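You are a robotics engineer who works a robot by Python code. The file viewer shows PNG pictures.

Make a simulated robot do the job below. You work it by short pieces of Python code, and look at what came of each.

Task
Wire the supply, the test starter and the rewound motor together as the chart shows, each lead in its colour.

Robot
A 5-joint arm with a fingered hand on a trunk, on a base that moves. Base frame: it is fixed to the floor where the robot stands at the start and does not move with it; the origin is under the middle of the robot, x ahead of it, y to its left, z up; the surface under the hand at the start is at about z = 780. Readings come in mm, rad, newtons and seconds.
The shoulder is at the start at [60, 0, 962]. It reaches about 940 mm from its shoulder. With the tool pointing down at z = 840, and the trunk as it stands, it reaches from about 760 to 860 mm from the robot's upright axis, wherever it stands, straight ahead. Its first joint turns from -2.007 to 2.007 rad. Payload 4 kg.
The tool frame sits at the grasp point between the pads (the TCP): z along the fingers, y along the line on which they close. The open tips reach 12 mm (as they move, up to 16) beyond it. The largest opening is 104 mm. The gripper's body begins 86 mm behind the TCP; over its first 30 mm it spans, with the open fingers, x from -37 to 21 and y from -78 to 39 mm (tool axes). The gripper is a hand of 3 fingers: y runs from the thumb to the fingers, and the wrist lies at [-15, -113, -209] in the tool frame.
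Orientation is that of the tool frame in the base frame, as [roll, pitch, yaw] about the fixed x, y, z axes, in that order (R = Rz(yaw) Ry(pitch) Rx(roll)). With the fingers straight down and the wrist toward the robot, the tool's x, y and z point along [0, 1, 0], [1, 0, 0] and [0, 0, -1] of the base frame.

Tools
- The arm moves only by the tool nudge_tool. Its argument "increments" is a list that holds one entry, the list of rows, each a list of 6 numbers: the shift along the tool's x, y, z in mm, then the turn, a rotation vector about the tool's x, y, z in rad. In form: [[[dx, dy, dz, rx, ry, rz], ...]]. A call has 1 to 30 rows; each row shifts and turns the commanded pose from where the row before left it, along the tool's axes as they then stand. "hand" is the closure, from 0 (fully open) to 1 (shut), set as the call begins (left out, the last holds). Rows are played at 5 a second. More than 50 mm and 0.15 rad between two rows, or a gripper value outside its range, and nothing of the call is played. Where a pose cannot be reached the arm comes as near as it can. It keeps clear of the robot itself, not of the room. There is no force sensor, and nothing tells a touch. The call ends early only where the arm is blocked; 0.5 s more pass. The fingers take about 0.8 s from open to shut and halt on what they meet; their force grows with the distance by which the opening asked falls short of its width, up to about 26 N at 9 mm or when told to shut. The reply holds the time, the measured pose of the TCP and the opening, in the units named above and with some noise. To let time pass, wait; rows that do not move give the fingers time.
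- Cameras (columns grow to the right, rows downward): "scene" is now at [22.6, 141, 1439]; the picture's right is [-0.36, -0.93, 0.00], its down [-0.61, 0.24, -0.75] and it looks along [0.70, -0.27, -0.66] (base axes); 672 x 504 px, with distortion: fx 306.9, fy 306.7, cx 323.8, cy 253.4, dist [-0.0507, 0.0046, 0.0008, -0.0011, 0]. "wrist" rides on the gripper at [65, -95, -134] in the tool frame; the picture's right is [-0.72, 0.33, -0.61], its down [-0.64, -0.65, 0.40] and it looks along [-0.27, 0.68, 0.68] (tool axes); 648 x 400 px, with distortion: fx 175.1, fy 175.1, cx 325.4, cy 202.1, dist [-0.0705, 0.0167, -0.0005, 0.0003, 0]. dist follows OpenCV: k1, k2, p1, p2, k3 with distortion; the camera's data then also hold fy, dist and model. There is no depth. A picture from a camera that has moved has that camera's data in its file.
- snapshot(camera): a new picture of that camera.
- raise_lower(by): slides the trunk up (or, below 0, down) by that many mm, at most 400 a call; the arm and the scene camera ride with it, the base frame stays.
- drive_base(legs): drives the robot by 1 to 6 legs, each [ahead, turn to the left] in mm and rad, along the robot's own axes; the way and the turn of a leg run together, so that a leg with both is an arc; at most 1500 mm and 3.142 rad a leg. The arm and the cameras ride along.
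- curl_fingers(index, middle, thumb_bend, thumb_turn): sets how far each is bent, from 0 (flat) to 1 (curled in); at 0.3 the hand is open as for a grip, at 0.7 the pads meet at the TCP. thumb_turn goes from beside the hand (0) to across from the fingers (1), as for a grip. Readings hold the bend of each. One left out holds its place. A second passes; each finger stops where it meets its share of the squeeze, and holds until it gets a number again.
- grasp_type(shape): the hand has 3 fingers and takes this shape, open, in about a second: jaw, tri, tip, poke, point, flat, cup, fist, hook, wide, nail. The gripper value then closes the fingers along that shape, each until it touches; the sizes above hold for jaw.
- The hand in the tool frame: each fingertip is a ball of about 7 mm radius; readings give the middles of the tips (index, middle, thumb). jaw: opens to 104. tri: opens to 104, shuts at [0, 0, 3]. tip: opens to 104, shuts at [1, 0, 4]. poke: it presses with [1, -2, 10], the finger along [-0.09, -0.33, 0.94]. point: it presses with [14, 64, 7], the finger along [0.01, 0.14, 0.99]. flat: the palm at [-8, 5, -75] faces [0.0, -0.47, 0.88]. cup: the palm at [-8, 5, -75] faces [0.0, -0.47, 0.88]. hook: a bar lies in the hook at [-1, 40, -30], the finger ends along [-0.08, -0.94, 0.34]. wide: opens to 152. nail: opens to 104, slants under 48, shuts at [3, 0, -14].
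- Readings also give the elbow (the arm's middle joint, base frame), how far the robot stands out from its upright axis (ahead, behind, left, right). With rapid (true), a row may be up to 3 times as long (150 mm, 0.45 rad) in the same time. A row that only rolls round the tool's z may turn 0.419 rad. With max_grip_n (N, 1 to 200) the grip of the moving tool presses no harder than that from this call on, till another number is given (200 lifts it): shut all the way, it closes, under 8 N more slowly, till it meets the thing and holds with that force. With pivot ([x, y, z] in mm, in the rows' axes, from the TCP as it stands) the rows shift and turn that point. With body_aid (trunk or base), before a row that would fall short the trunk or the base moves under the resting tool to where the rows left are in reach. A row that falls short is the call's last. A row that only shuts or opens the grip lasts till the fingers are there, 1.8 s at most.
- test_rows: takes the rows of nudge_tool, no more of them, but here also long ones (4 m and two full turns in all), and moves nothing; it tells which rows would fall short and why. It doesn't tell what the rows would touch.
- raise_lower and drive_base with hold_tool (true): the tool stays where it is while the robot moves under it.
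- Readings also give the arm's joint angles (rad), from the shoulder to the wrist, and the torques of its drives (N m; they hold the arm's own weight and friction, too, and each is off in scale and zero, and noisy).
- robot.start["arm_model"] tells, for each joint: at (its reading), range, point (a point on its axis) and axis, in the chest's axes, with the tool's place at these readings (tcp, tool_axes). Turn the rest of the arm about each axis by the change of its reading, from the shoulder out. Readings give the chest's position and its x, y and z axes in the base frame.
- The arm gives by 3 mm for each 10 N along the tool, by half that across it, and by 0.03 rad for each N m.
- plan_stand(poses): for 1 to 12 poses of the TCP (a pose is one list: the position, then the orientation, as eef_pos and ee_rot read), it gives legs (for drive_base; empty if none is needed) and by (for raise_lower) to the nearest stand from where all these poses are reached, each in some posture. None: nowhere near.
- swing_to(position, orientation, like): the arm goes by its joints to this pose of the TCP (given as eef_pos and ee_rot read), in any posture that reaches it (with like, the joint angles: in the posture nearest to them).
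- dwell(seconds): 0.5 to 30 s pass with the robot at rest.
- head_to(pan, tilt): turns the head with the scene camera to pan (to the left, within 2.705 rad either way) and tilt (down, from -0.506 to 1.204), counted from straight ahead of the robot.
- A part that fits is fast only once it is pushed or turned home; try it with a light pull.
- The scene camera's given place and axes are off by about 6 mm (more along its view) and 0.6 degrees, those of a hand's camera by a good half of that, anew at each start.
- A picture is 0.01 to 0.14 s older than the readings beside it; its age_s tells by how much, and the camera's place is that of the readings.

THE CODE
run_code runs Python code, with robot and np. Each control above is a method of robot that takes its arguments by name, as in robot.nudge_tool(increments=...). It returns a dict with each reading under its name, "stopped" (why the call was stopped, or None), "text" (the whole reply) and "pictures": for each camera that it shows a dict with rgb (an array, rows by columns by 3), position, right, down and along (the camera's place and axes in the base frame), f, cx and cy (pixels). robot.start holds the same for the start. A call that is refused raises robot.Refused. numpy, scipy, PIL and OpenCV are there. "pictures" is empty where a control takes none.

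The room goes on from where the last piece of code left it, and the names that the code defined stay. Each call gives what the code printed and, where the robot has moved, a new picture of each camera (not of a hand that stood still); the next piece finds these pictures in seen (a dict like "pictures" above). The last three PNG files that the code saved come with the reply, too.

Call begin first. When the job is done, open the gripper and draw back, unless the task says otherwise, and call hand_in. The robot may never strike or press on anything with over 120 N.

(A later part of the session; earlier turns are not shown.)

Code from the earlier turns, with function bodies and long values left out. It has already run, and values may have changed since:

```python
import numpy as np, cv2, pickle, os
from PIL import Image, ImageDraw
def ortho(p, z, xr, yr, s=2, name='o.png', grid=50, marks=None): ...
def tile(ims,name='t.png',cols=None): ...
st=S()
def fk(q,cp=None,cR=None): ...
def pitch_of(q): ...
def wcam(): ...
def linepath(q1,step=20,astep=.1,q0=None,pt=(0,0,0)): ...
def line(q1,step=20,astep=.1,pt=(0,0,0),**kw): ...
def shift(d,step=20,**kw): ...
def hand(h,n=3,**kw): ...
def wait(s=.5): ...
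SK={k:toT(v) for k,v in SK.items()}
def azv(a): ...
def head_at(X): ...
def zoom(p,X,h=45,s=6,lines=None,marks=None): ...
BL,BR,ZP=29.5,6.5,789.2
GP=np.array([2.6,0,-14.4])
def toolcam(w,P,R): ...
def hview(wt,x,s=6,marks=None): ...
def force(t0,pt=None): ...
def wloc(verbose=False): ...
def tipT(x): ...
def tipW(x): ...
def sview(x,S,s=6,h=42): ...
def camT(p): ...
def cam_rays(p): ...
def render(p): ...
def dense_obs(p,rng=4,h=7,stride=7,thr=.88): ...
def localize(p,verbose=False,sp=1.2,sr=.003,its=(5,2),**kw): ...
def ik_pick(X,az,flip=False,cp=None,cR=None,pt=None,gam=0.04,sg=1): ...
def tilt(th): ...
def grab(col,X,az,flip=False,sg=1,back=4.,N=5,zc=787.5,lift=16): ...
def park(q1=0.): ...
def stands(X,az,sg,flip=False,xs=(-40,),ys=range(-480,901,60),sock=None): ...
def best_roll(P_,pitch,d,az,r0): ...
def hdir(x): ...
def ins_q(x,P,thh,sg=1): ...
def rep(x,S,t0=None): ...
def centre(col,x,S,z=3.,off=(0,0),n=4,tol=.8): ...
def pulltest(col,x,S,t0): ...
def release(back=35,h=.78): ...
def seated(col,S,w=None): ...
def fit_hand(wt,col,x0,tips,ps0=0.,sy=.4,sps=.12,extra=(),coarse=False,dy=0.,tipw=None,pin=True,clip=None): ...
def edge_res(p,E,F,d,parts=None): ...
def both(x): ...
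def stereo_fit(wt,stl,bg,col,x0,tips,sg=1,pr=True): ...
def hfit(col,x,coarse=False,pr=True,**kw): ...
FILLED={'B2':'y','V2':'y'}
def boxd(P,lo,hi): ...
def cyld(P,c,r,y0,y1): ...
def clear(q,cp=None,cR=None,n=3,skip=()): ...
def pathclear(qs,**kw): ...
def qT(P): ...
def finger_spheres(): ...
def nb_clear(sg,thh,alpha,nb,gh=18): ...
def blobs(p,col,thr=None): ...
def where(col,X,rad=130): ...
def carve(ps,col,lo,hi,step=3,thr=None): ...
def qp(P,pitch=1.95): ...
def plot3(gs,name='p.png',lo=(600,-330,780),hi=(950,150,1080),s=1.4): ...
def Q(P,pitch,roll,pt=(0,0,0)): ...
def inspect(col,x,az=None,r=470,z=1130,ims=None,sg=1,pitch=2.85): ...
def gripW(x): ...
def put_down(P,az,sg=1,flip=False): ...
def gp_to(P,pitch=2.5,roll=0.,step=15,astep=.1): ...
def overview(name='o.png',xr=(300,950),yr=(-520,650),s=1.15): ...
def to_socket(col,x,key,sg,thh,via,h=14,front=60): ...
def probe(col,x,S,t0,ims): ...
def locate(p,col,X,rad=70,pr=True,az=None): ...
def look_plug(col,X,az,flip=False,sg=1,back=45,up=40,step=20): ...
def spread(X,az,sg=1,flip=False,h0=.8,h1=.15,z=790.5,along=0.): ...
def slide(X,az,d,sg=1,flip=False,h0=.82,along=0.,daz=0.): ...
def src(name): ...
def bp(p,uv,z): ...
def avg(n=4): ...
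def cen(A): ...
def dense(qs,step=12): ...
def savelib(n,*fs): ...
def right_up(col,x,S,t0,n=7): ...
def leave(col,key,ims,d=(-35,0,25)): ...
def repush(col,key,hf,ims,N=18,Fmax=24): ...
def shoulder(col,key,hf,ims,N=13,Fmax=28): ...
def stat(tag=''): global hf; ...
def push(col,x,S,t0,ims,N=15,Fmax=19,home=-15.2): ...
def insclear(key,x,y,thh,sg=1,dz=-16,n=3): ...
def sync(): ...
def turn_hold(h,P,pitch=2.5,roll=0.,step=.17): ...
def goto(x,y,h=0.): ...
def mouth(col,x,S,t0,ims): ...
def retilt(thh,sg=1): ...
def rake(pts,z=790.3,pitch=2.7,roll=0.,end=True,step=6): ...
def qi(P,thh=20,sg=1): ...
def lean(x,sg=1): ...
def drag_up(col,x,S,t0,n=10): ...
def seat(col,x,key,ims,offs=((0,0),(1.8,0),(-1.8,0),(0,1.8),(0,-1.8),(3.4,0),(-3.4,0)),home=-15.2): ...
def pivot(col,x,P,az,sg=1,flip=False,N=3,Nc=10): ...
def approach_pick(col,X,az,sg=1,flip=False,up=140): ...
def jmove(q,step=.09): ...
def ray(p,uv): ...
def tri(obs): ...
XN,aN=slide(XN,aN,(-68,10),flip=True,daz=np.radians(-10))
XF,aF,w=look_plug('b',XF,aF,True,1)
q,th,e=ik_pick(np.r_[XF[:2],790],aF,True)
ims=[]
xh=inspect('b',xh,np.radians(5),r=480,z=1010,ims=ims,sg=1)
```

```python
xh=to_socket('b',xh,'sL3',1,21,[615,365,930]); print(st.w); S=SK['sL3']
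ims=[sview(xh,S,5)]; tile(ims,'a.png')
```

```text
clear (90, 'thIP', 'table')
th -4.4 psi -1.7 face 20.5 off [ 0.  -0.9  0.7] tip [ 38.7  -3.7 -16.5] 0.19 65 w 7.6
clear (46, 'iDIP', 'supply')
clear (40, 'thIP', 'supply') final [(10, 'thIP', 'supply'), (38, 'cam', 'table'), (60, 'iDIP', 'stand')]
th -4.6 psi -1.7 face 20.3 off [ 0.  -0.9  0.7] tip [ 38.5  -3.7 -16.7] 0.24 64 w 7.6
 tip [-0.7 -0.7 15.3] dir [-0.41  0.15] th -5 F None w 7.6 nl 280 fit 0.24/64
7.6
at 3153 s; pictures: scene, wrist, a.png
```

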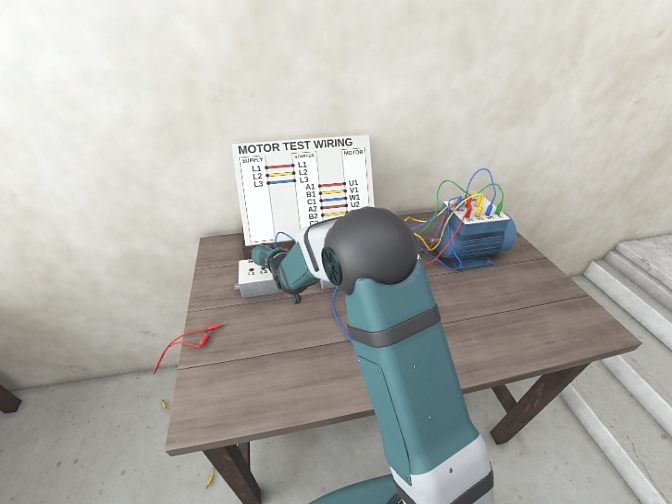

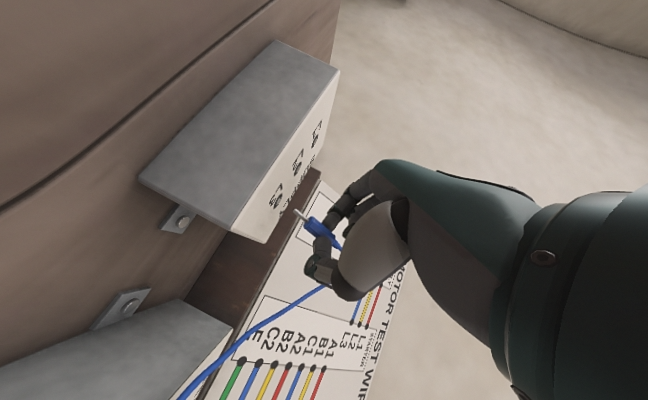

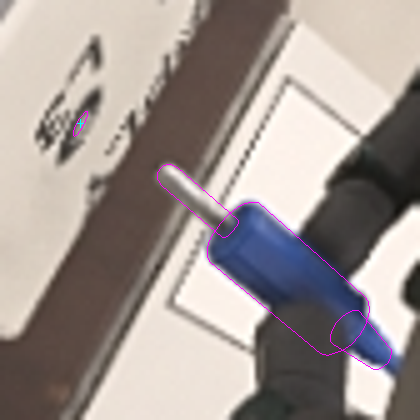

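```python
ims=[]
xh,ok=seat('b',xh,'sL3',ims,offs=((1.2,-.3),(-.6,0),(3,-.3),(0,1.8))); print(ok,st.w); tile(ims,'a.png')
```

```text
tip [ 2.2 -0.3  4.3] dir [-0.4   0.14] th -4 F None w 7.6 nl 245 fit 0.22/64
 tip [ 1.4 -0.2  3.4] dir [-0.4   0.14] th -4 F None w 7.6 nl 237 fit 0.22/64
 tip [ 1.6 -0.3  2.5] dir [-0.4   0.14] th -4 F [-0.4 -0.   0.2] w 7.6 nl 232 fit 0.20/62
 tip [0.7 0.2 0.8] dir [-0.43  0.16] th -6 F [0.5 0.  0.1] w 7.6 nl 230 fit 0.23/65
 tip [ 0.1  0.4 -1.2] dir [-0.44  0.16] th -7 F [-0.3 -0.3  1. ] w 7.2 nl 222 fit 0.20/64
 tip [ 0.9  0.4 -3.4] dir [-0.41  0.15] th -5 F [ 1.5 -0.2  1.1] w 7.2 nl 216 fit 0.16/66
 tip [ 0.3  0.3 -2. ] dir [-0.44  0.16] th -7 F [ 0.7 -0.3  0.5] w 6.8 nl 209 fit 0.17/58
 tip [ 0.4  0.4 -2.1] dir [-0.45  0.16] th -7 F [ 0.  -0.5  1.1] w 7.0 nl 206 fit 0.13/54
 tip [ 0.6  0.6 -2.9] dir [-0.45  0.16] th -7 F [ 1.2 -0.1  0.7] w 7.0 nl 196 fit 0.17/51
 tip [ 0.1  0.4 -1.7] dir [-0.41  0.14] th -5 F [ 0.1 -0.4  0.7] w 7.1 nl 192 fit 0.18/49
 tip [ 0.2  0.2 -1.7] dir [-0.34  0.11] th 0 F [ 3.  -0.1  2.2] w 7.4 nl 186 fit 0.12/45
 tip [ 1.7 -0.  -2.5] dir [-0.22  0.07] th 8 F [ 1.9 -1.4  5. ] w 6.8 nl 181 fit 0.10/46
 tip [ 1.5  0.  -2.6] dir [-0.13  0.03] th 13 F [ 2.7 -0.6  3.5] w 6.8 nl 186 fit 0.14/45
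 tip [ 0.7 -0.2 -2.8] dir [-0.08  0.01] th 17 F [ 1.8 -0.4  3.4] w 6.8 nl 176 fit 0.14/46
 tip [ 1.  -0.3 -3.9] dir [-0.   -0.03] th 21 F [ 3.9 -0.4  1.6] w 6.8 nl 174 fit 0.19/47
 tip [ 1.5 -0.2 -4.6] dir [ 0.05 -0.05] th 25 F [ 1.1 -0.2  4.6] w 6.8 nl 174 fit 0.11/46
 tip [ 1.8 -0.3 -6.1] dir [ 0.05 -0.05] th 25 F [ 1.2 -0.6  4.4] w 6.5 nl 164 fit 0.14/43
 tip [ 1.6 -0.2 -7.6] dir [ 0.04 -0.05] th 24 F [ 1.3 -1.7  5.1] w 6.5 nl 163 fit 0.18/44
 tip [ 1.3 -0.1 -8. ] dir [ 0.03 -0.04] th 23 F [-0.2 -2.4  9.1] w 6.5 nl 167 fit 0.16/42
 tip [ 1.  -0.3 -9.6] dir [ 0.02 -0.04] th 23 F [ 1.9 -0.7 10.1] w 6.6 nl 167 fit 0.12/43
 tip [ 0.5 -0.3 -9.1] dir [ 0.01 -0.03] th 22 F [ 1.9 -0.3 11. ] w 6.8 nl 167 fit 0.15/40
 tip [  0.2  -0.4 -10.8] dir [-0.01 -0.02] th 21 F [ 0.3 -0.9 12.7] w 6.7 nl 164 fit 0.11/40
 tip [  0.5  -0.7 -13.8] dir [-0.01 -0.02] th 21 F [-1.  -2.7 12.8] w 6.5 nl 158 fit 0.13/38
 tip [  0.7  -0.7 -13.5] dir [ 0.01 -0.03] th 22 F [-0.6 -0.6 15.3] w 6.5 nl 159 fit 0.20/38
 tip [ -0.4  -0.4 -12.4] dir [-0.03 -0.01] th 20 F [ 1.8 -0.1 14.8] w 6.6 nl 162 fit 0.13/30
 tip [ -0.4  -0.5 -11.7] dir [-0.02 -0.01] th 20 F [-1.7 -0.6 16.7] w 6.7 nl 167 fit 0.15/26
 tip [ -0.7  -0.4 -11.6] dir [-0.03 -0.01] th 20 F [ 2.2 -0.4 14.8] w 6.7 nl 165 fit 0.15/25
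 tip [ -0.1  -0.5 -11.3] dir [-0.02 -0.02] th 20 F [-3.7 -0.6 20.2] w 6.7 nl 163 fit 0.17/25
 tip [ -0.5  -0.4 -11.2] dir [-0.03 -0.01] th 19 F [ 2.  -1.3 18.4] w 7.0 nl 162 fit 0.13/24
 tip [ -0.7  -0.3 -11.2] dir [-0.04 -0.01] th 19 F [-0.1 -1.1 19.3] w 7.0 nl 161 fit 0.13/24
 tip [  0.7  -0.8 -11.1] dir [ 0.02 -0.03] th 22 F [ 3.4 -4.6 18.7] w 6.9 nl 163 fit 0.19/25
 tip [  0.5  -0.8 -11.1] dir [ 0.01 -0.03] th 22 F [-3.6 -0.5 20.6] w 6.9 nl 161 fit 0.19/26
 tip [ -1.3  -0.3 -11.5] dir [-0.04 -0.01] th 19 F [ 2.2  2.4 18.7] w 7.0 nl 161 fit 0.14/24
False 7.0
at 3175 s; pictures: scene, wrist, a.png
```

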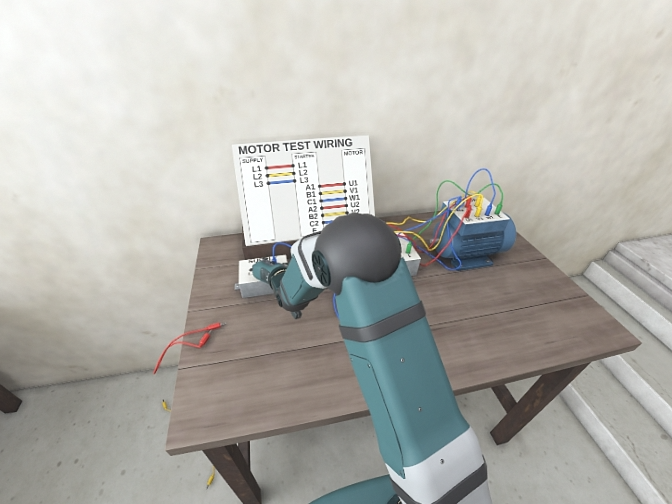

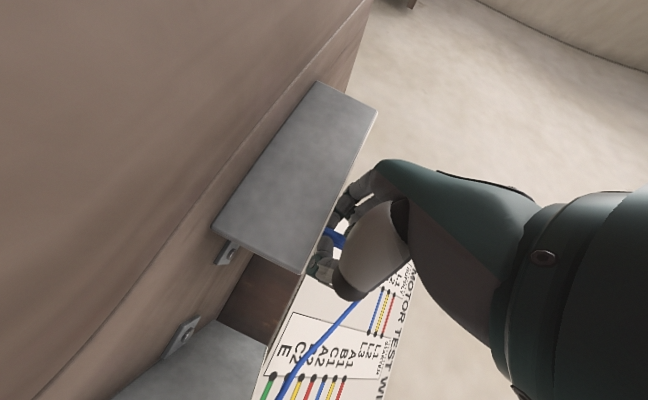

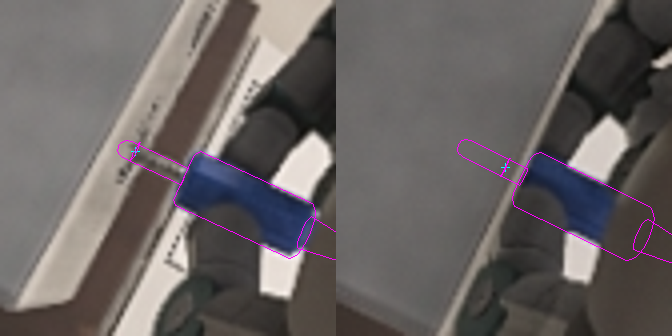

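```python
up=st.pt[2]-fk(st.qc)[0][2]; print(up); shift([0,0,up],3); wait(); print(force(st.t0))
ims=[]; release(); st.ps=None; shift([-25,10,35],10); wait(); dz,im=seated('b',S); print(dz); ims+=[im,zoom(st.wl,S+[0,0,15],30,8)]; tile(ims,'a.png')
```

```text
9.083578089954017
[0.754 6.86  4.339]
0.11680168571094071
at 3182 s; pictures: scene, wrist, a.png
```

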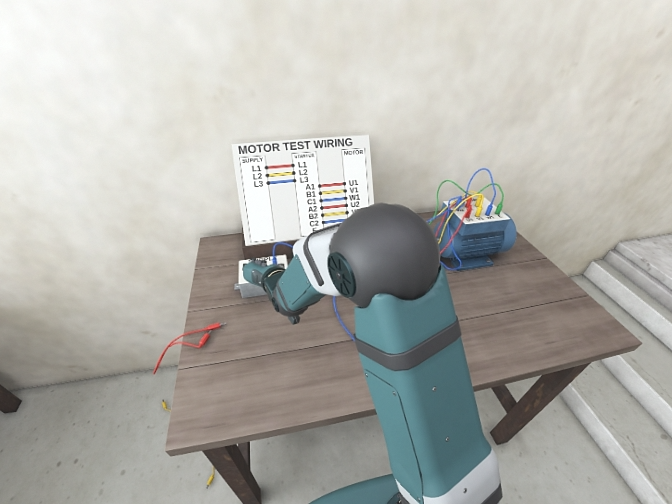

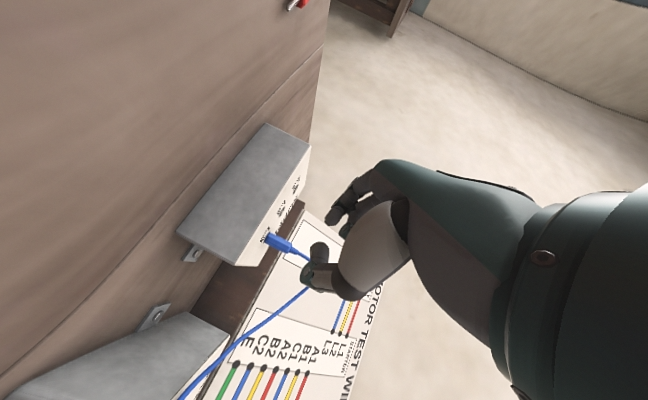

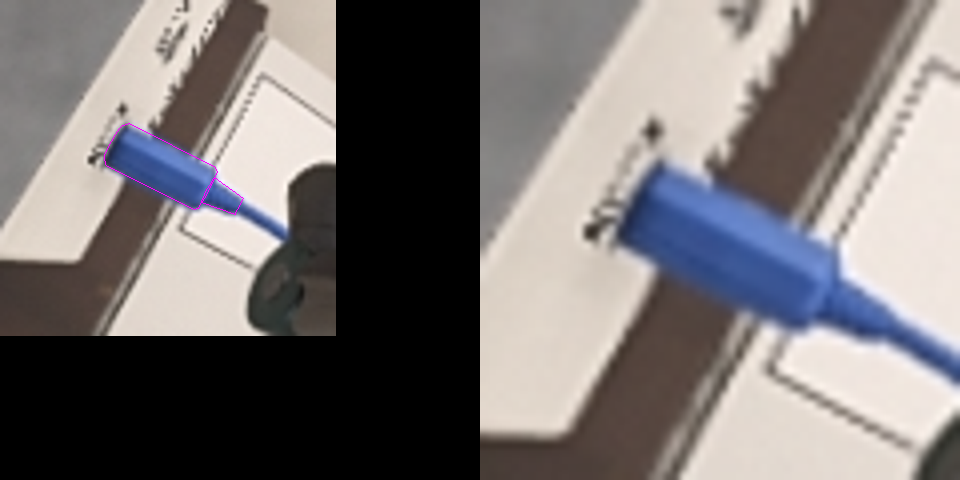

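```python
FILLED['sL3']='b'; shift([-70,0,70],20); gp_to([520,330,1050],2.4,-.3,20); park(1.15); head_at([520,250,790]); wait(); overview('o.png',(300,850),(-100,650),1.5);
```

```text
at 3192 s; pictures: scene, wrist, o.png
```

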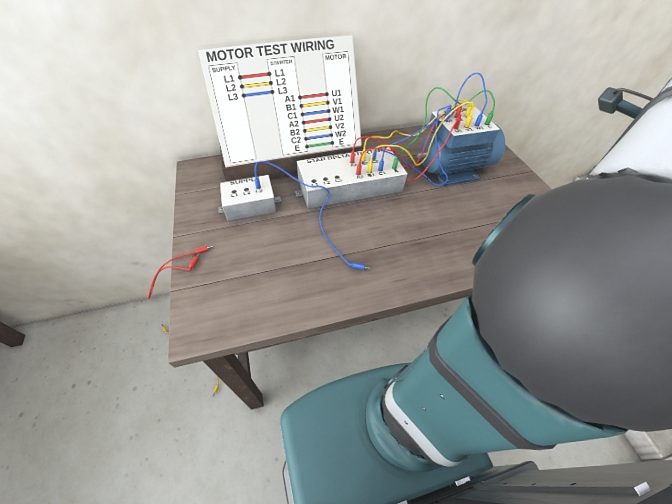

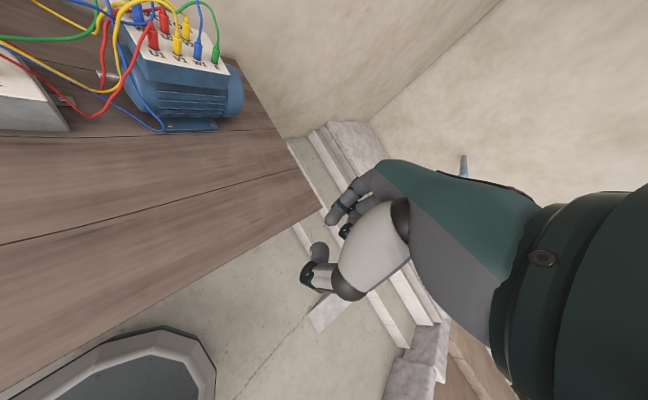

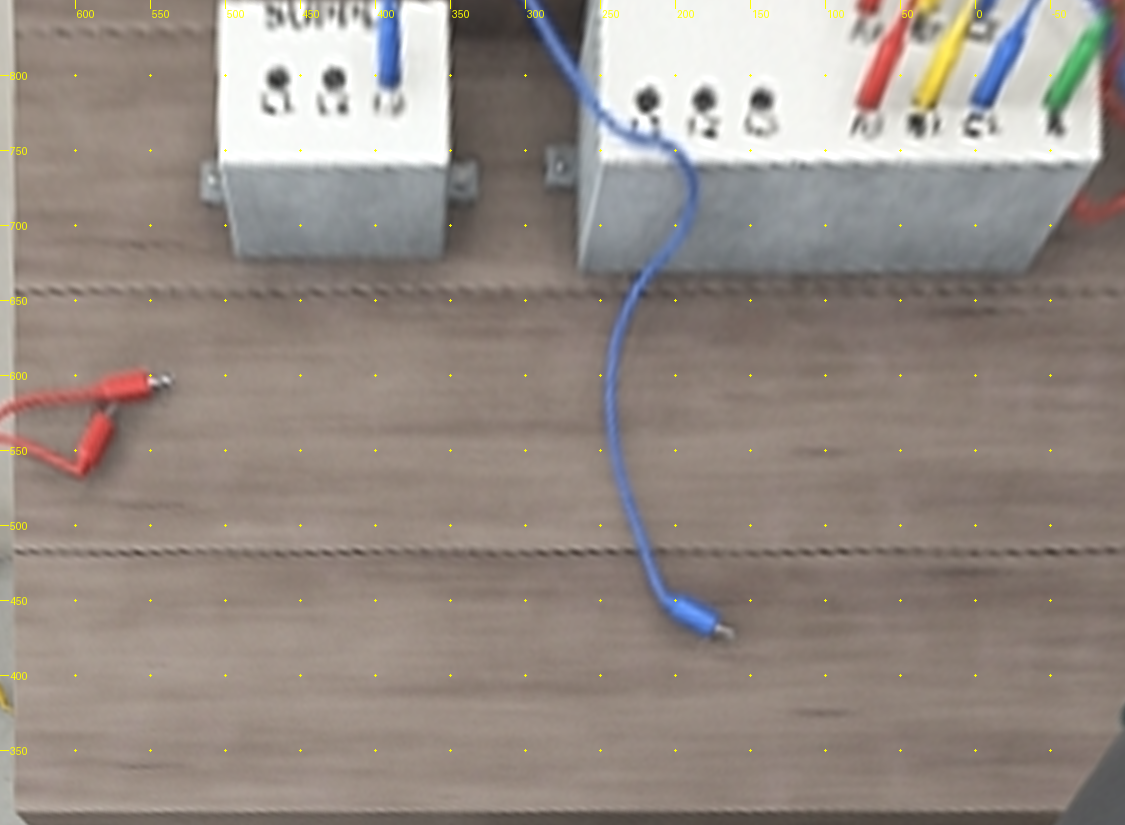

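```python
X,az,e=locate(st.sc,'b',[440,187,ZP],25,az=np.radians(-120))
park(0.1); gp_to([450,200,1030],2.85,-.9,25); gp_to([450,200,960],3.5,-2.0,25)
q,th,e=ik_pick(X-azv(az)*45+[0,0,80],az,True); print(q.round(2),np.degrees(th),e,pathclear(linepath(q),skip=('table',)))
assert e<1; line(q,15); st.ps=None
X,az,w=look_plug('b',X,az,True,1)
xh=grab('b',X,az,True,1)
assert xh is not None
hand(1.0,2,max_grip_n=10); shift([0,0,60],12); ims=[]
gp_to([460,170,930],3.5,-2.0,15); gp_to([490,150,1000],2.85,-.9,15)
xh=inspect('b',xh,np.radians(-10),r=450,z=1030,ims=ims,sg=1); print(st.w); tile(ims,'a.png')
```

```text
plug [437.9 188. ] -120.6 rms 0.078 others []
[-0.07  0.67  1.56  1.79 -2.34] 33.31905608669343 0.0002971356764577165 (111, 'w2', 'starter')
plug [440.7 188.3] -119.0 rms 0.072 others []
tilt 24 at [ 1.3 -0.3 -0.5] F [0.2 0.4 3.9] None
th 26.5 psi -0.0 face 18.6 off [-0.1 -0.9  0.2] tip [34.2 -3.   1.6] 0.14 64 w 6.8
stereo th 22.9 psi -2.6 face 18.6 off [-1.  -0.4  2.2] tip [34.9 -3.9  1.4] res 28.3 174
 landmarks 452 226 roll -0.1
6.7
at 3229 s; pictures: scene, wrist, a.png
```

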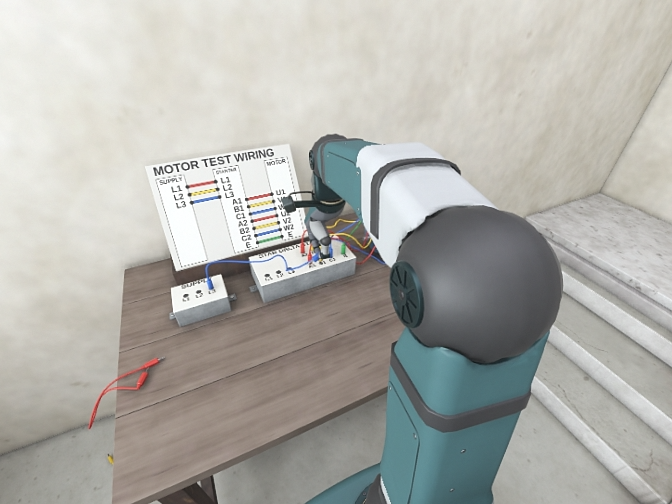

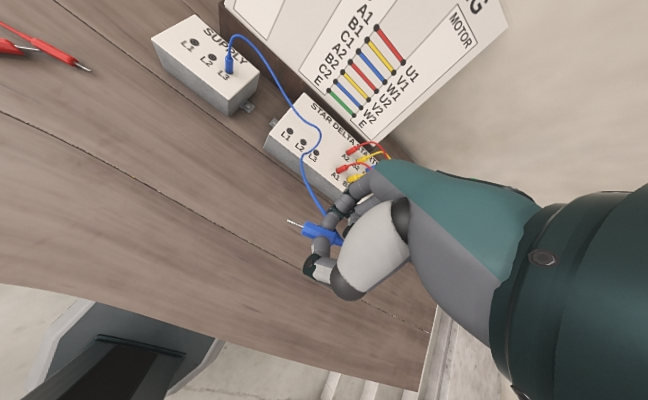

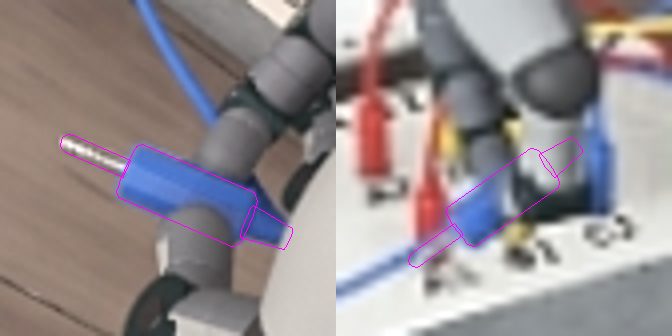

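```python
S=SK['tL3']
gp_to([495,110,1065],2.5,0.,15)
q=ins_q(xh,[495,110,1030],21,1); print(q.round(2),pathclear(linepath(q,12,.08,pt=GP)))
line(q,12,.08,pt=GP); wait(); xh=hfit('b',xh); ims=[]
for P in ([620,130,1050],[770,160,1030]):
    q=ins_q(xh,P,21,1); print(pathclear(linepath(q,12,.08,pt=GP))); line(q,12,.08,pt=GP); wait(); ims.append(Image.fromarray(wcam()['rgb']))
xh=hfit('b',xh); tile(ims,'a.png')
```

```text
Traceback (most recent call last):
  File "code277", line 3, in <module>
    q=ins_q(xh,[495,110,1030],21,1); print(q.round(2),pathclear(linepath(q,12,.08,pt=GP)))
AssertionError: (array([ 0.232, -0.294,  2.442, -0.28 , -1.345]), np.float64(38.322512839184306))
at 3231 s; pictures: scene, wrist
```

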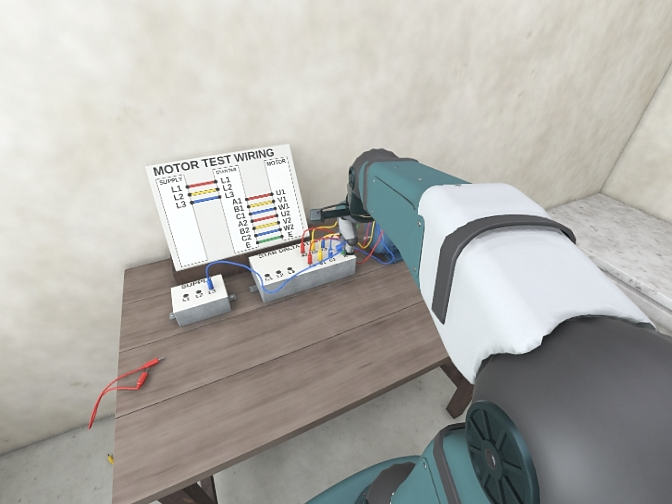

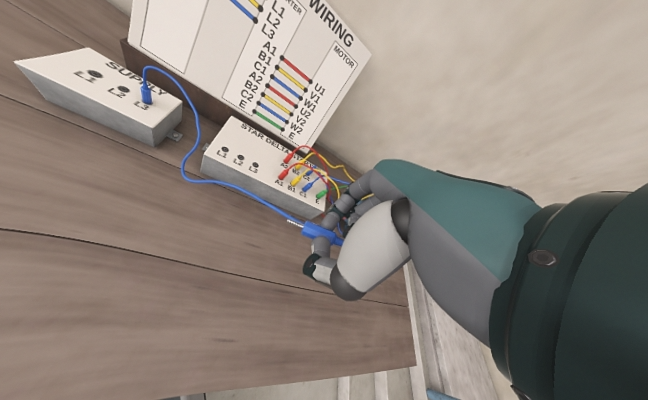

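```python
gp_to([555,70,1080],2.5,0.,15)
q=ins_q(xh,[555,70,1045],21,1); print(q.round(2),pathclear(linepath(q,12,.08,pt=GP)))
line(q,12,.08,pt=GP); wait(); xh=hfit('b',xh); ims=[Image.fromarray(wcam()['rgb'])]
for P in ([660,110,1060],[780,160,1030]):
    q=ins_q(xh,P,21,1); print(pathclear(linepath(q,12,.08,pt=GP))); line(q,12,.08,pt=GP); wait(); ims.append(Image.fromarray(wcam()['rgb']))
xh=hfit('b',xh); tile(ims[:2],'a.png')
```

```text
[ 0.28 -0.23  2.29 -0.2  -1.34] (90, 'thIP', 'table')
th 20.9 psi -2.6 face 18.7 off [-0.7 -0.4  1.8] tip [35.6 -3.9 -0.2] 0.16 64 w 6.7
(90, 'thIP', 'table')
(90, 'thIP', 'table')
th 21.6 psi -2.6 face 18.6 off [-0.7 -0.4  1.8] tip [35.3 -3.9  0.2] 0.14 64 w 6.7
at 3250 s; pictures: scene, wrist, a.png
```

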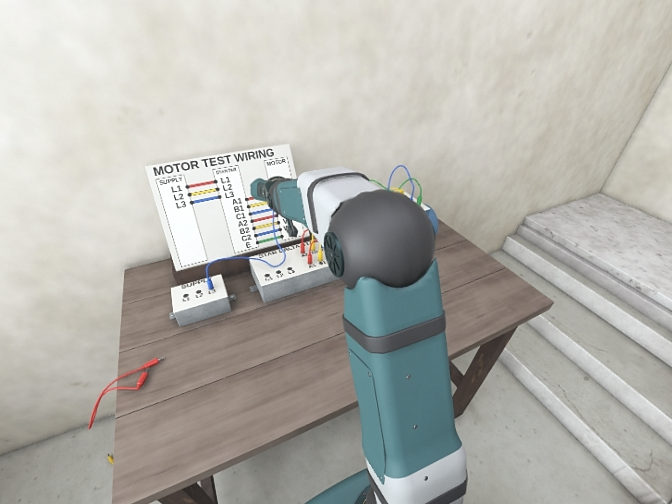

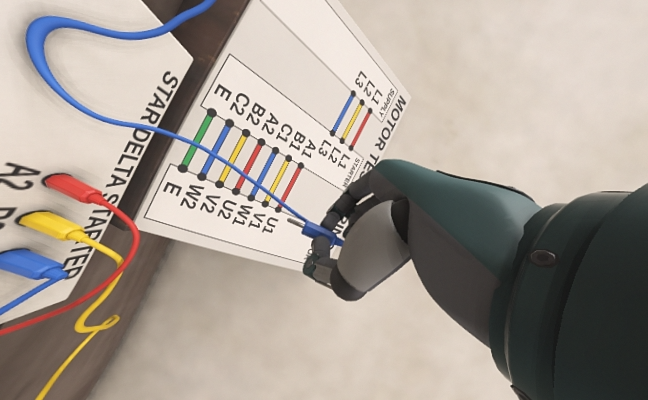

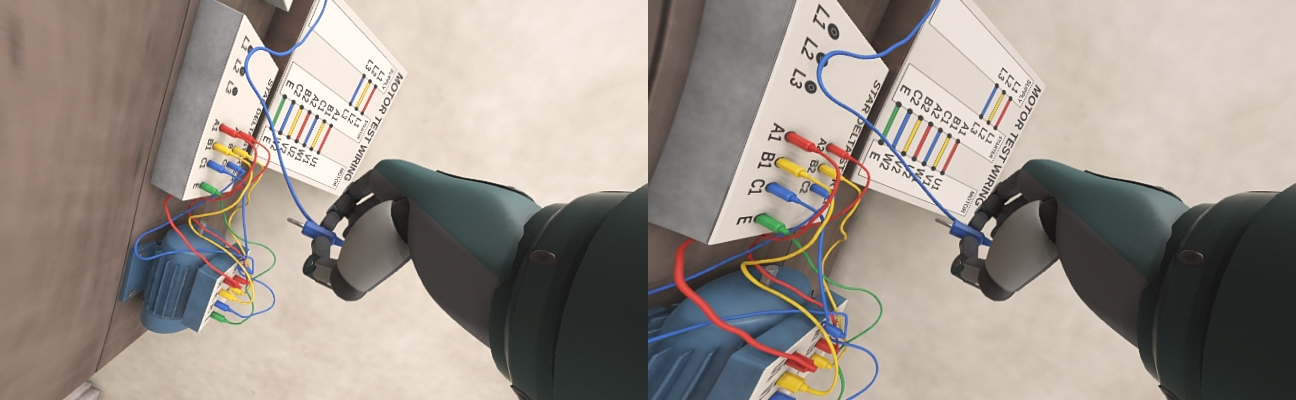

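```python
ims=[]
for P in ([785,168,975],[760,170,930],[722,170,890]):
    q=ins_q(xh,P,21,1); print(pathclear(linepath(q,12,.08,pt=GP))); line(q,10,.08,pt=GP); wait(); ims.append(Image.fromarray(wcam()['rgb']))
xh=hfit('b',xh); tile(ims[:2],'a.png')
```

```text
(87, 'iPIP', 'chart')
(83, 'thIP', 'plugA1')
(49, 'thIP', 'plugA1')
th 21.6 psi -2.6 face 18.4 off [-0.8 -0.3  1.9] tip [35.2 -3.9  0.2] 0.16 62 w 6.7
at 3257 s; pictures: scene, wrist, a.png
```

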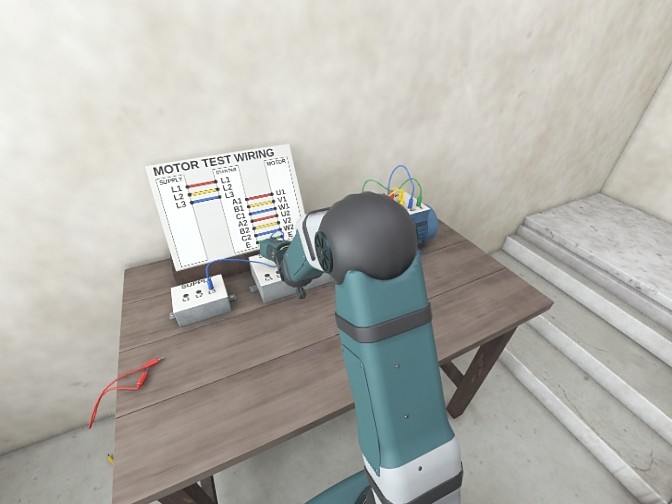

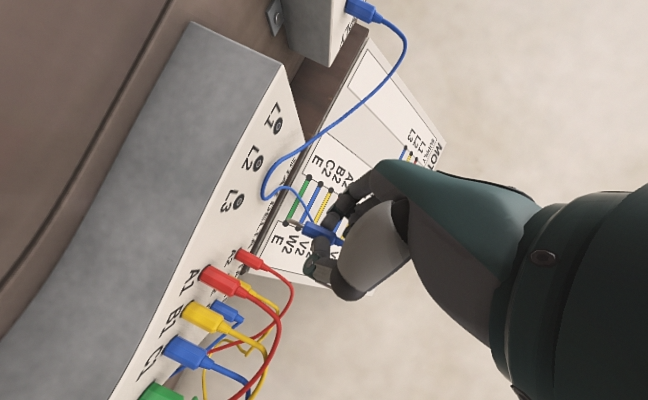

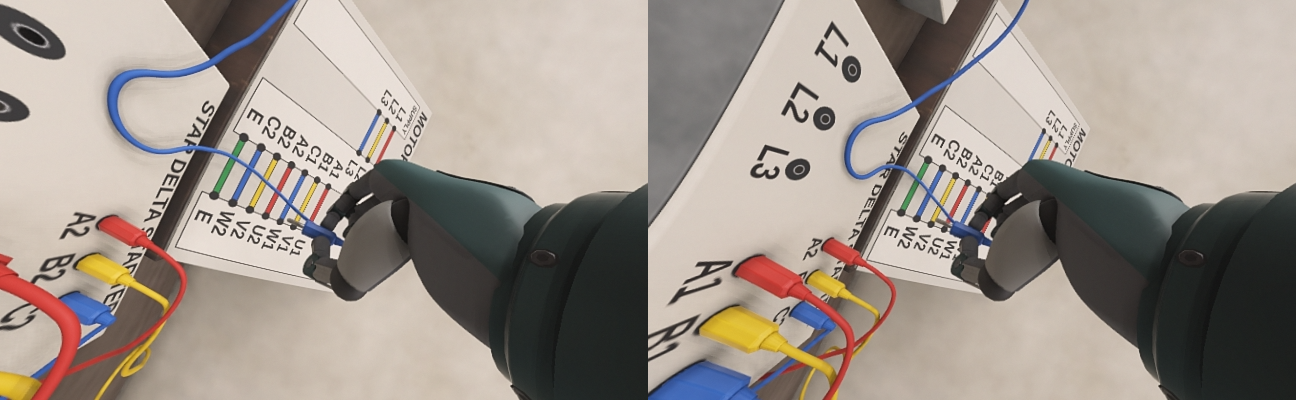

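```python
line(ins_q(xh,S+[0,0,13],23,1),6,.08,pt=GP); wait(); xh=hfit('b',xh); rep(xh,S); ims=[sview(xh,S,4)]
xh,ok=seat('b',xh,'tL3',ims,offs=((1.0,-.3),(-.8,0),(2.8,-.3),(0,1.8))); print(ok,st.w); tile(ims,'a.png')
```

```text
th 20.8 psi -2.6 face 18.5 off [-0.8 -0.4  2.1] tip [35.4 -3.9  0. ] 0.29 63 w 6.7
 tip [ 1.8 -0.  13.7] dir [-0.06 -0.  ] th 21 F None w 6.7 nl 130 fit 0.29/63
 tip [ 0.3 -0.6  3.9] dir [-0.05 -0.01] th 21 F None w 6.7 nl 88 fit 0.20/62
 tip [ 0.3 -0.7  2.7] dir [-0.05 -0.01] th 21 F [-0.6  0.   0.9] w 6.7 nl 89 fit 0.15/63
 tip [ 0.4 -0.6  1.1] dir [-0.05 -0.01] th 21 F [-0.3  0.1  0.8] w 6.7 nl 88 fit 0.16/62
 tip [-0.1 -0.6 -0.7] dir [-0.06  0.  ] th 20 F [0.3 0.  0.4] w 6.7 nl 82 fit 0.23/62
 tip [-0.9  0.4 -3. ] dir [-0.08  0.02] th 19 F [-0.1 -0.   0.7] w 6.7 nl 74 fit 0.24/64
 tip [-1.   0.5 -4. ] dir [-0.08  0.02] th 19 F [-1.3  0.1  2.5] w 6.7 nl 66 fit 0.17/63
 tip [-1.5 -0.3 -3.8] dir [-0.05 -0.01] th 21 F [0.1 0.5 3.2] w 6.4 nl 77 fit 0.20/61
 tip [-1.9  0.1 -6. ] dir [-0.06  0.  ] th 20 F [0.3 0.7 3.4] w 6.1 nl 63 fit 0.21/59
 tip [-2.3 -0.2 -8.9] dir [-0.05 -0.01] th 21 F [-0.1  0.1  4.8] w 6.1 nl 65 fit 0.20/61
 tip [ -1.1   0.3 -10.4] dir [-0.04 -0.02] th 22 F [-0.6 -1.8  7.1] w 6.0 nl 52 fit 0.15/60
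 tip [ -0.2  -0.5 -10.3] dir [-0.03 -0.03] th 23 F [ 0.3 -1.5  9.6] w 6.0 nl 57 fit 0.14/60
 tip [  0.6  -0.1 -11.1] dir [-0.02 -0.03] th 23 F [-0.3 -2.  11.8] w 6.0 nl 52 fit 0.12/59
 tip [ -0.7  -0.  -11.9] dir [-0.04 -0.01] th 22 F [-0.6  0.5 12.4] w 6.1 nl 54 fit 0.17/58
 tip [ -2.2   0.8 -16.1] dir [-0.08  0.02] th 19 F [2.6 0.9 8.6] w 6.1 nl 45 fit 0.18/57
 tip [ -2.7   1.1 -16.3] dir [-0.09  0.04] th 18 F [ 3.4  0.7 13.2] w 6.2 nl 41 fit 0.24/56
 tip [ -5.    0.6 -15. ] dir [-0.14  0.07] th 14 F [ 1.7  2.3 -2.7] w 5.6 nl 48 fit 0.19/61
holds False
False 5.6
at 3272 s; pictures: scene, wrist, a.png
```

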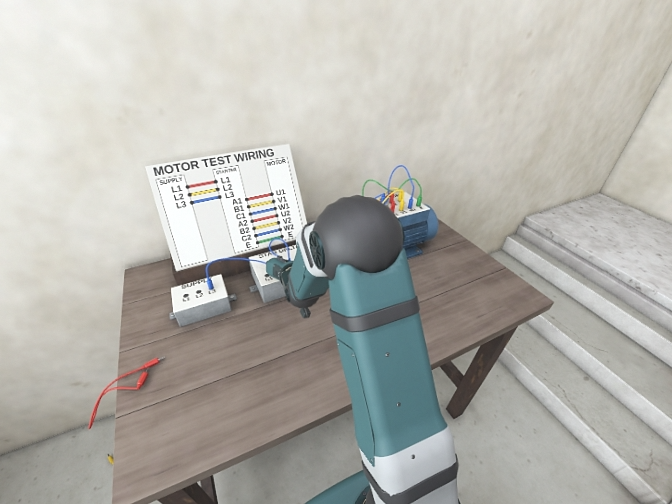

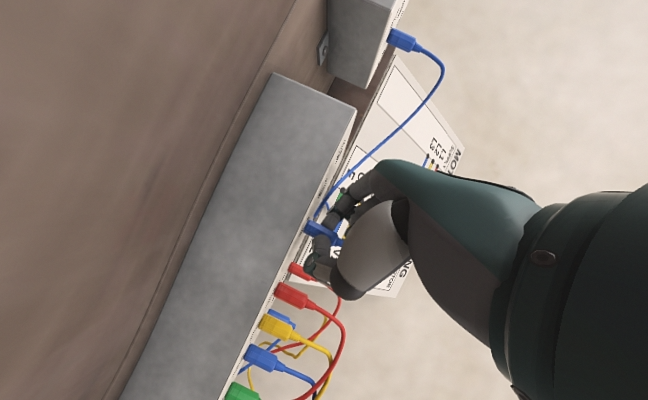

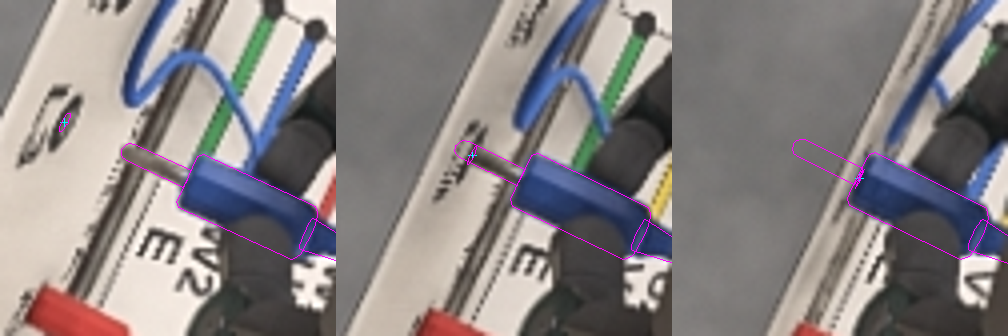

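```python
ims=[]; leave('b','tL3',ims,d=(-30,10,25)); tile(ims,'a.png')
gp_to([520,200,1050],2.4,-.3,20); park(1.15); head_at([600,450,790]); wait(); overview('o.png',(300,850),(100,750),1.7);
```

```text
seat 0.3
at 3287 s; pictures: scene, wrist, a.png, o.png
```

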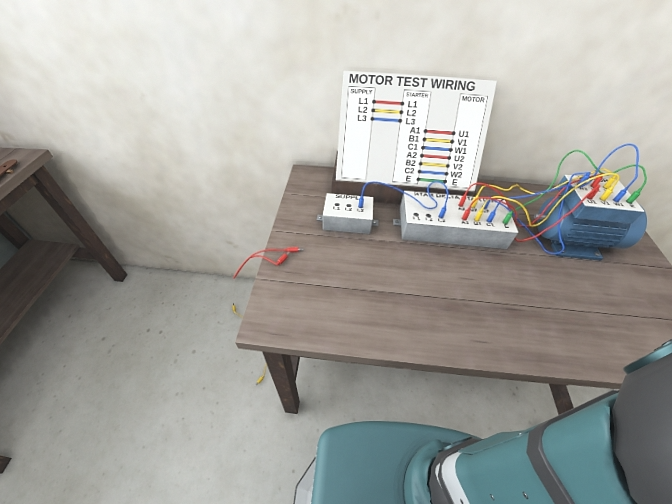

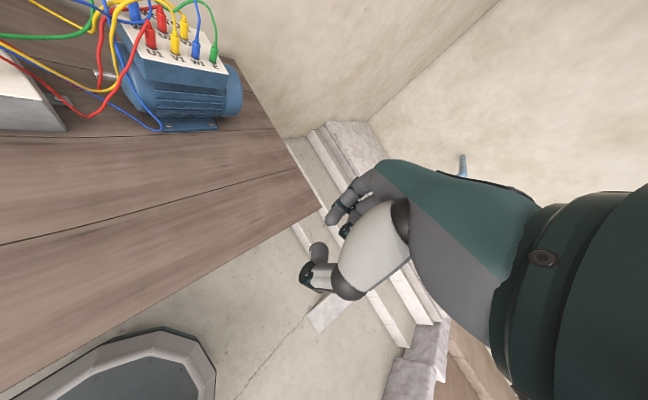

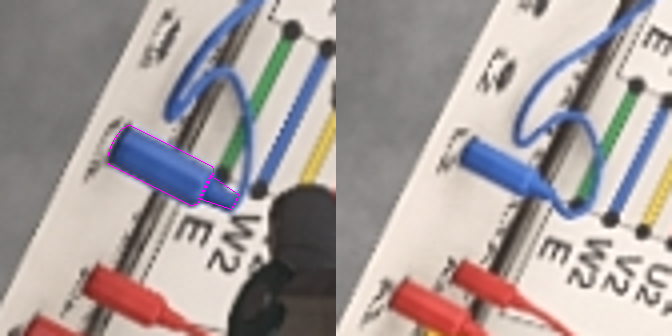

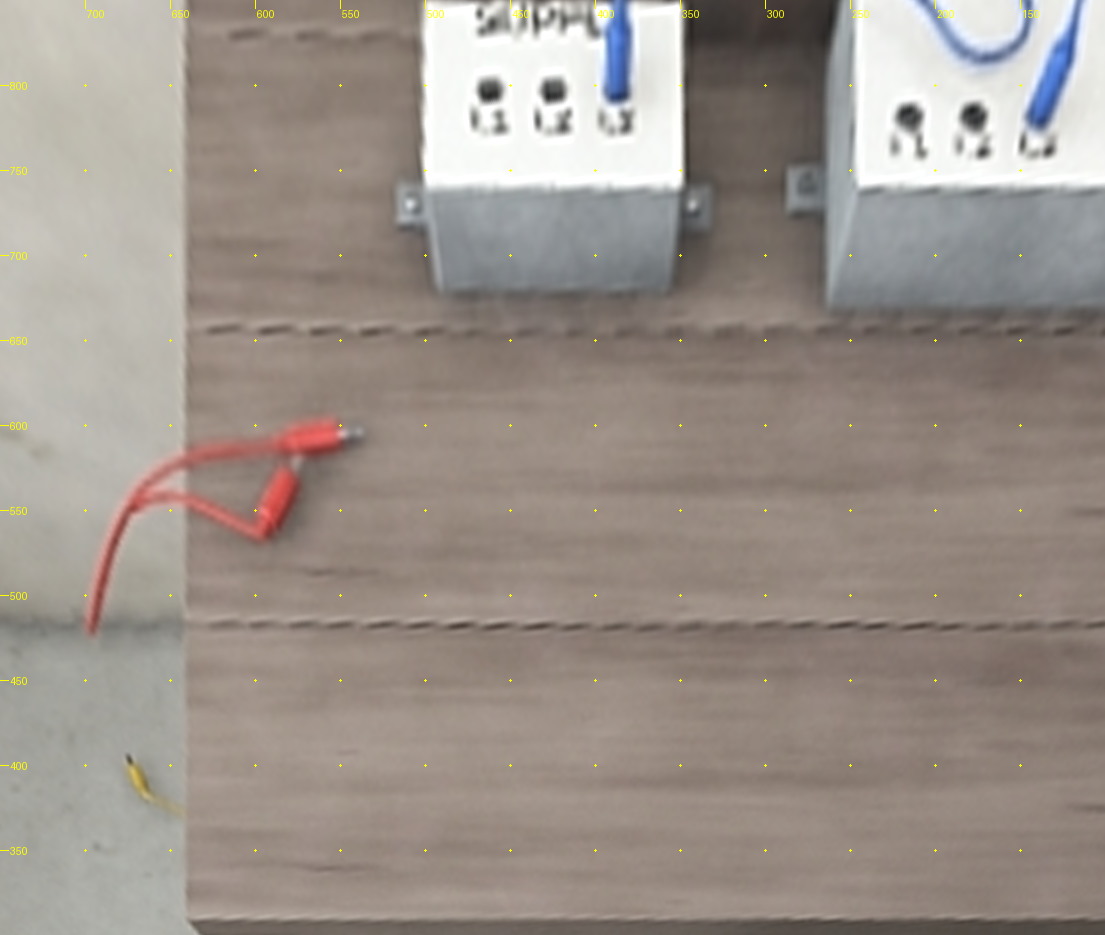

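```python
park(0.3); goto(-30,430,0); park(-.1)
az=np.radians(-82); X=np.array([591,566,ZP])
q,th,e=ik_pick(X+[-5,-60,110],az,False,sg=-1); print(q.round(2),e); line(q,25)
q,th,e=ik_pick(X+[0,-55,50],az,False,sg=-1); print(q.round(2),e,clear(q)); line(q,15); wait(); w=wloc(True)
X,az,e=locate(w,'r',X,16,az=az); X2,az2,e=locate(w,'r',[553,586,ZP],16,az=np.radians(-26))
ortho(w,789,(500,660),(500,700),5,'o.png',marks=[X,X2]);
```

```text
base [-20.439 426.395  -0.032]
[-0.14  0.28  1.96  0.22 -0.04] 0.0007803165808709946
[-0.15  0.4   1.99  0.07 -0.03] 0.00077169409789761 [(39, 'iPIP', 'supply'), (76, 'thenar2', 'table'), (130, 'palm4', 'plugsL3')]
loc n [224   0   0   0] res 0.08 dpos [-1.1 -3.4  0. ] drot [ 2.  -0.2  1.4]
plug [588.4 563.7] -79.8 rms 0.076 others []
plug [552.5 584.8] -25.8 rms 0.048 others []
at 3304 s; pictures: scene, wrist, o.png
```

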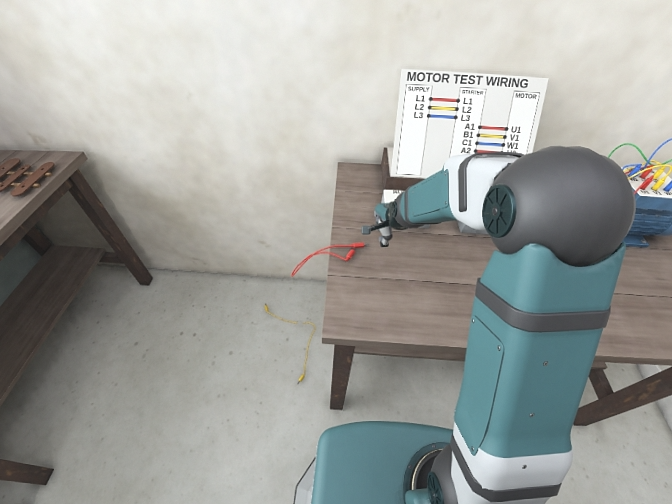

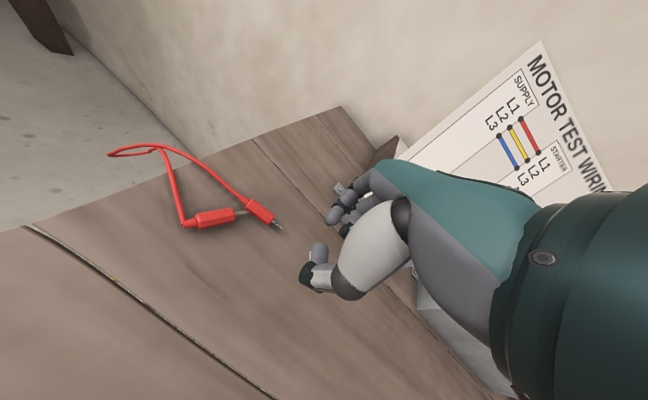

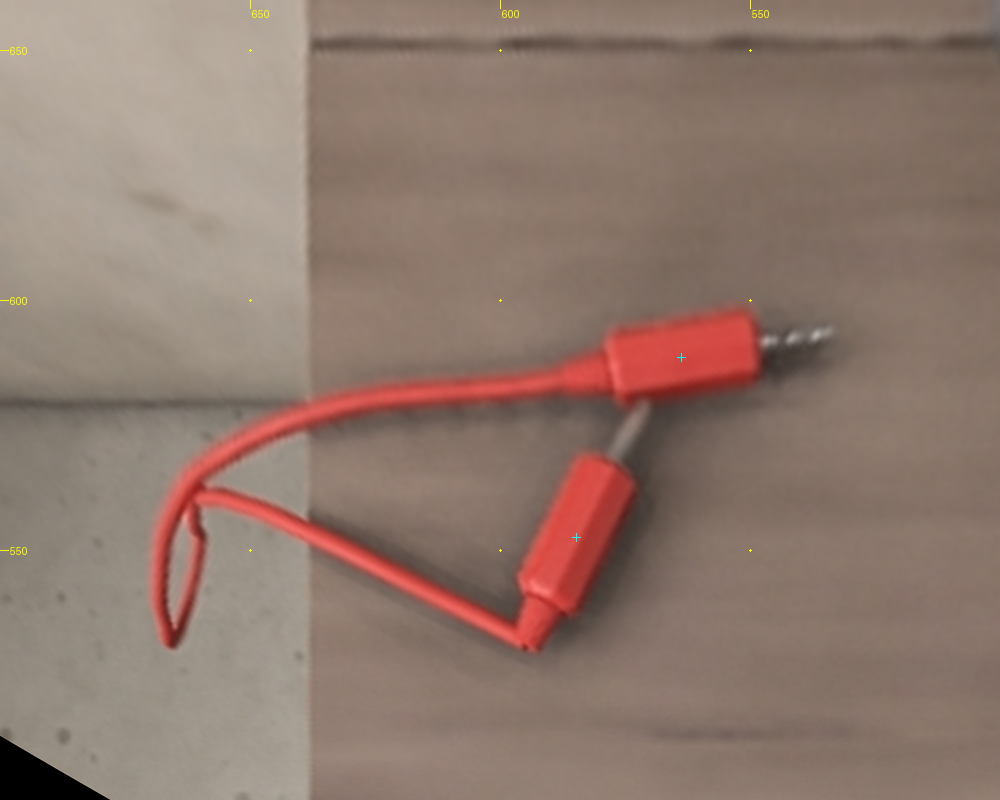

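```python
xh=grab('r',X,az,False,-1,back=-3.)
print(xh,st.w)
w=wloc(); hview(toolcam(w,st.pt,st.Rt),xh,5).save('a.png') if xh is not None else None
```

```text
tilt -1 at [-0.7 -0.4 -1.7] F [-0.1  0.1  1.2] 252
th -180.4 psi 0.1 face 12.0 off [-0.  -0.8 -0.2] tip [-24.7  -2.2 -14.8] 0.17 77 w 7.9
[ -8.689  -2.226 -14.887  -3.149   0.001] 7.9
at 3312 s; pictures: scene, wrist, a.png
```

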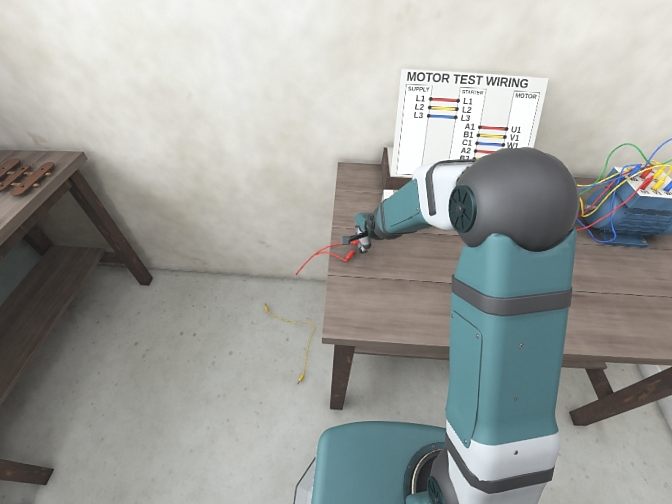

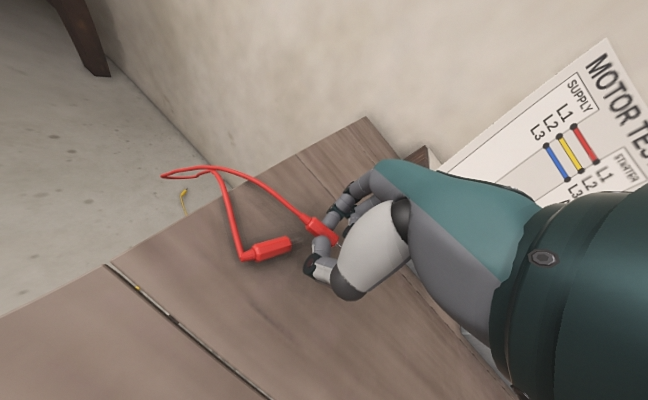

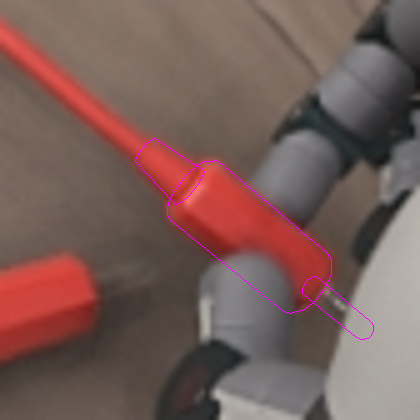

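```python
hand(1.0,2,max_grip_n=10); gp_to([580,555,880],pitch_of(st.qc),st.qc[4],10); ims=[]
for P in ([560,520,980],[530,450,1060]):
    gp_to(P,2.45,0.,12); wait(); xh=hfit('r',xh); ims.append(Image.fromarray(st.wraw['rgb']))
head_at([550,560,800]); wait(); tile(ims,'a.png')
```

```text
th -176.2 psi 0.0 face 11.7 off [ 0.1 -1.  -0.8] tip [-23.9  -2.9 -17. ] 0.11 76 w 6.3
th -174.4 psi -0.0 face 12.3 off [ 0.1 -1.  -1.1] tip [-24.   -2.6 -17.7] 0.12 76 w 6.4
at 3330 s; pictures: scene, wrist, a.png
```

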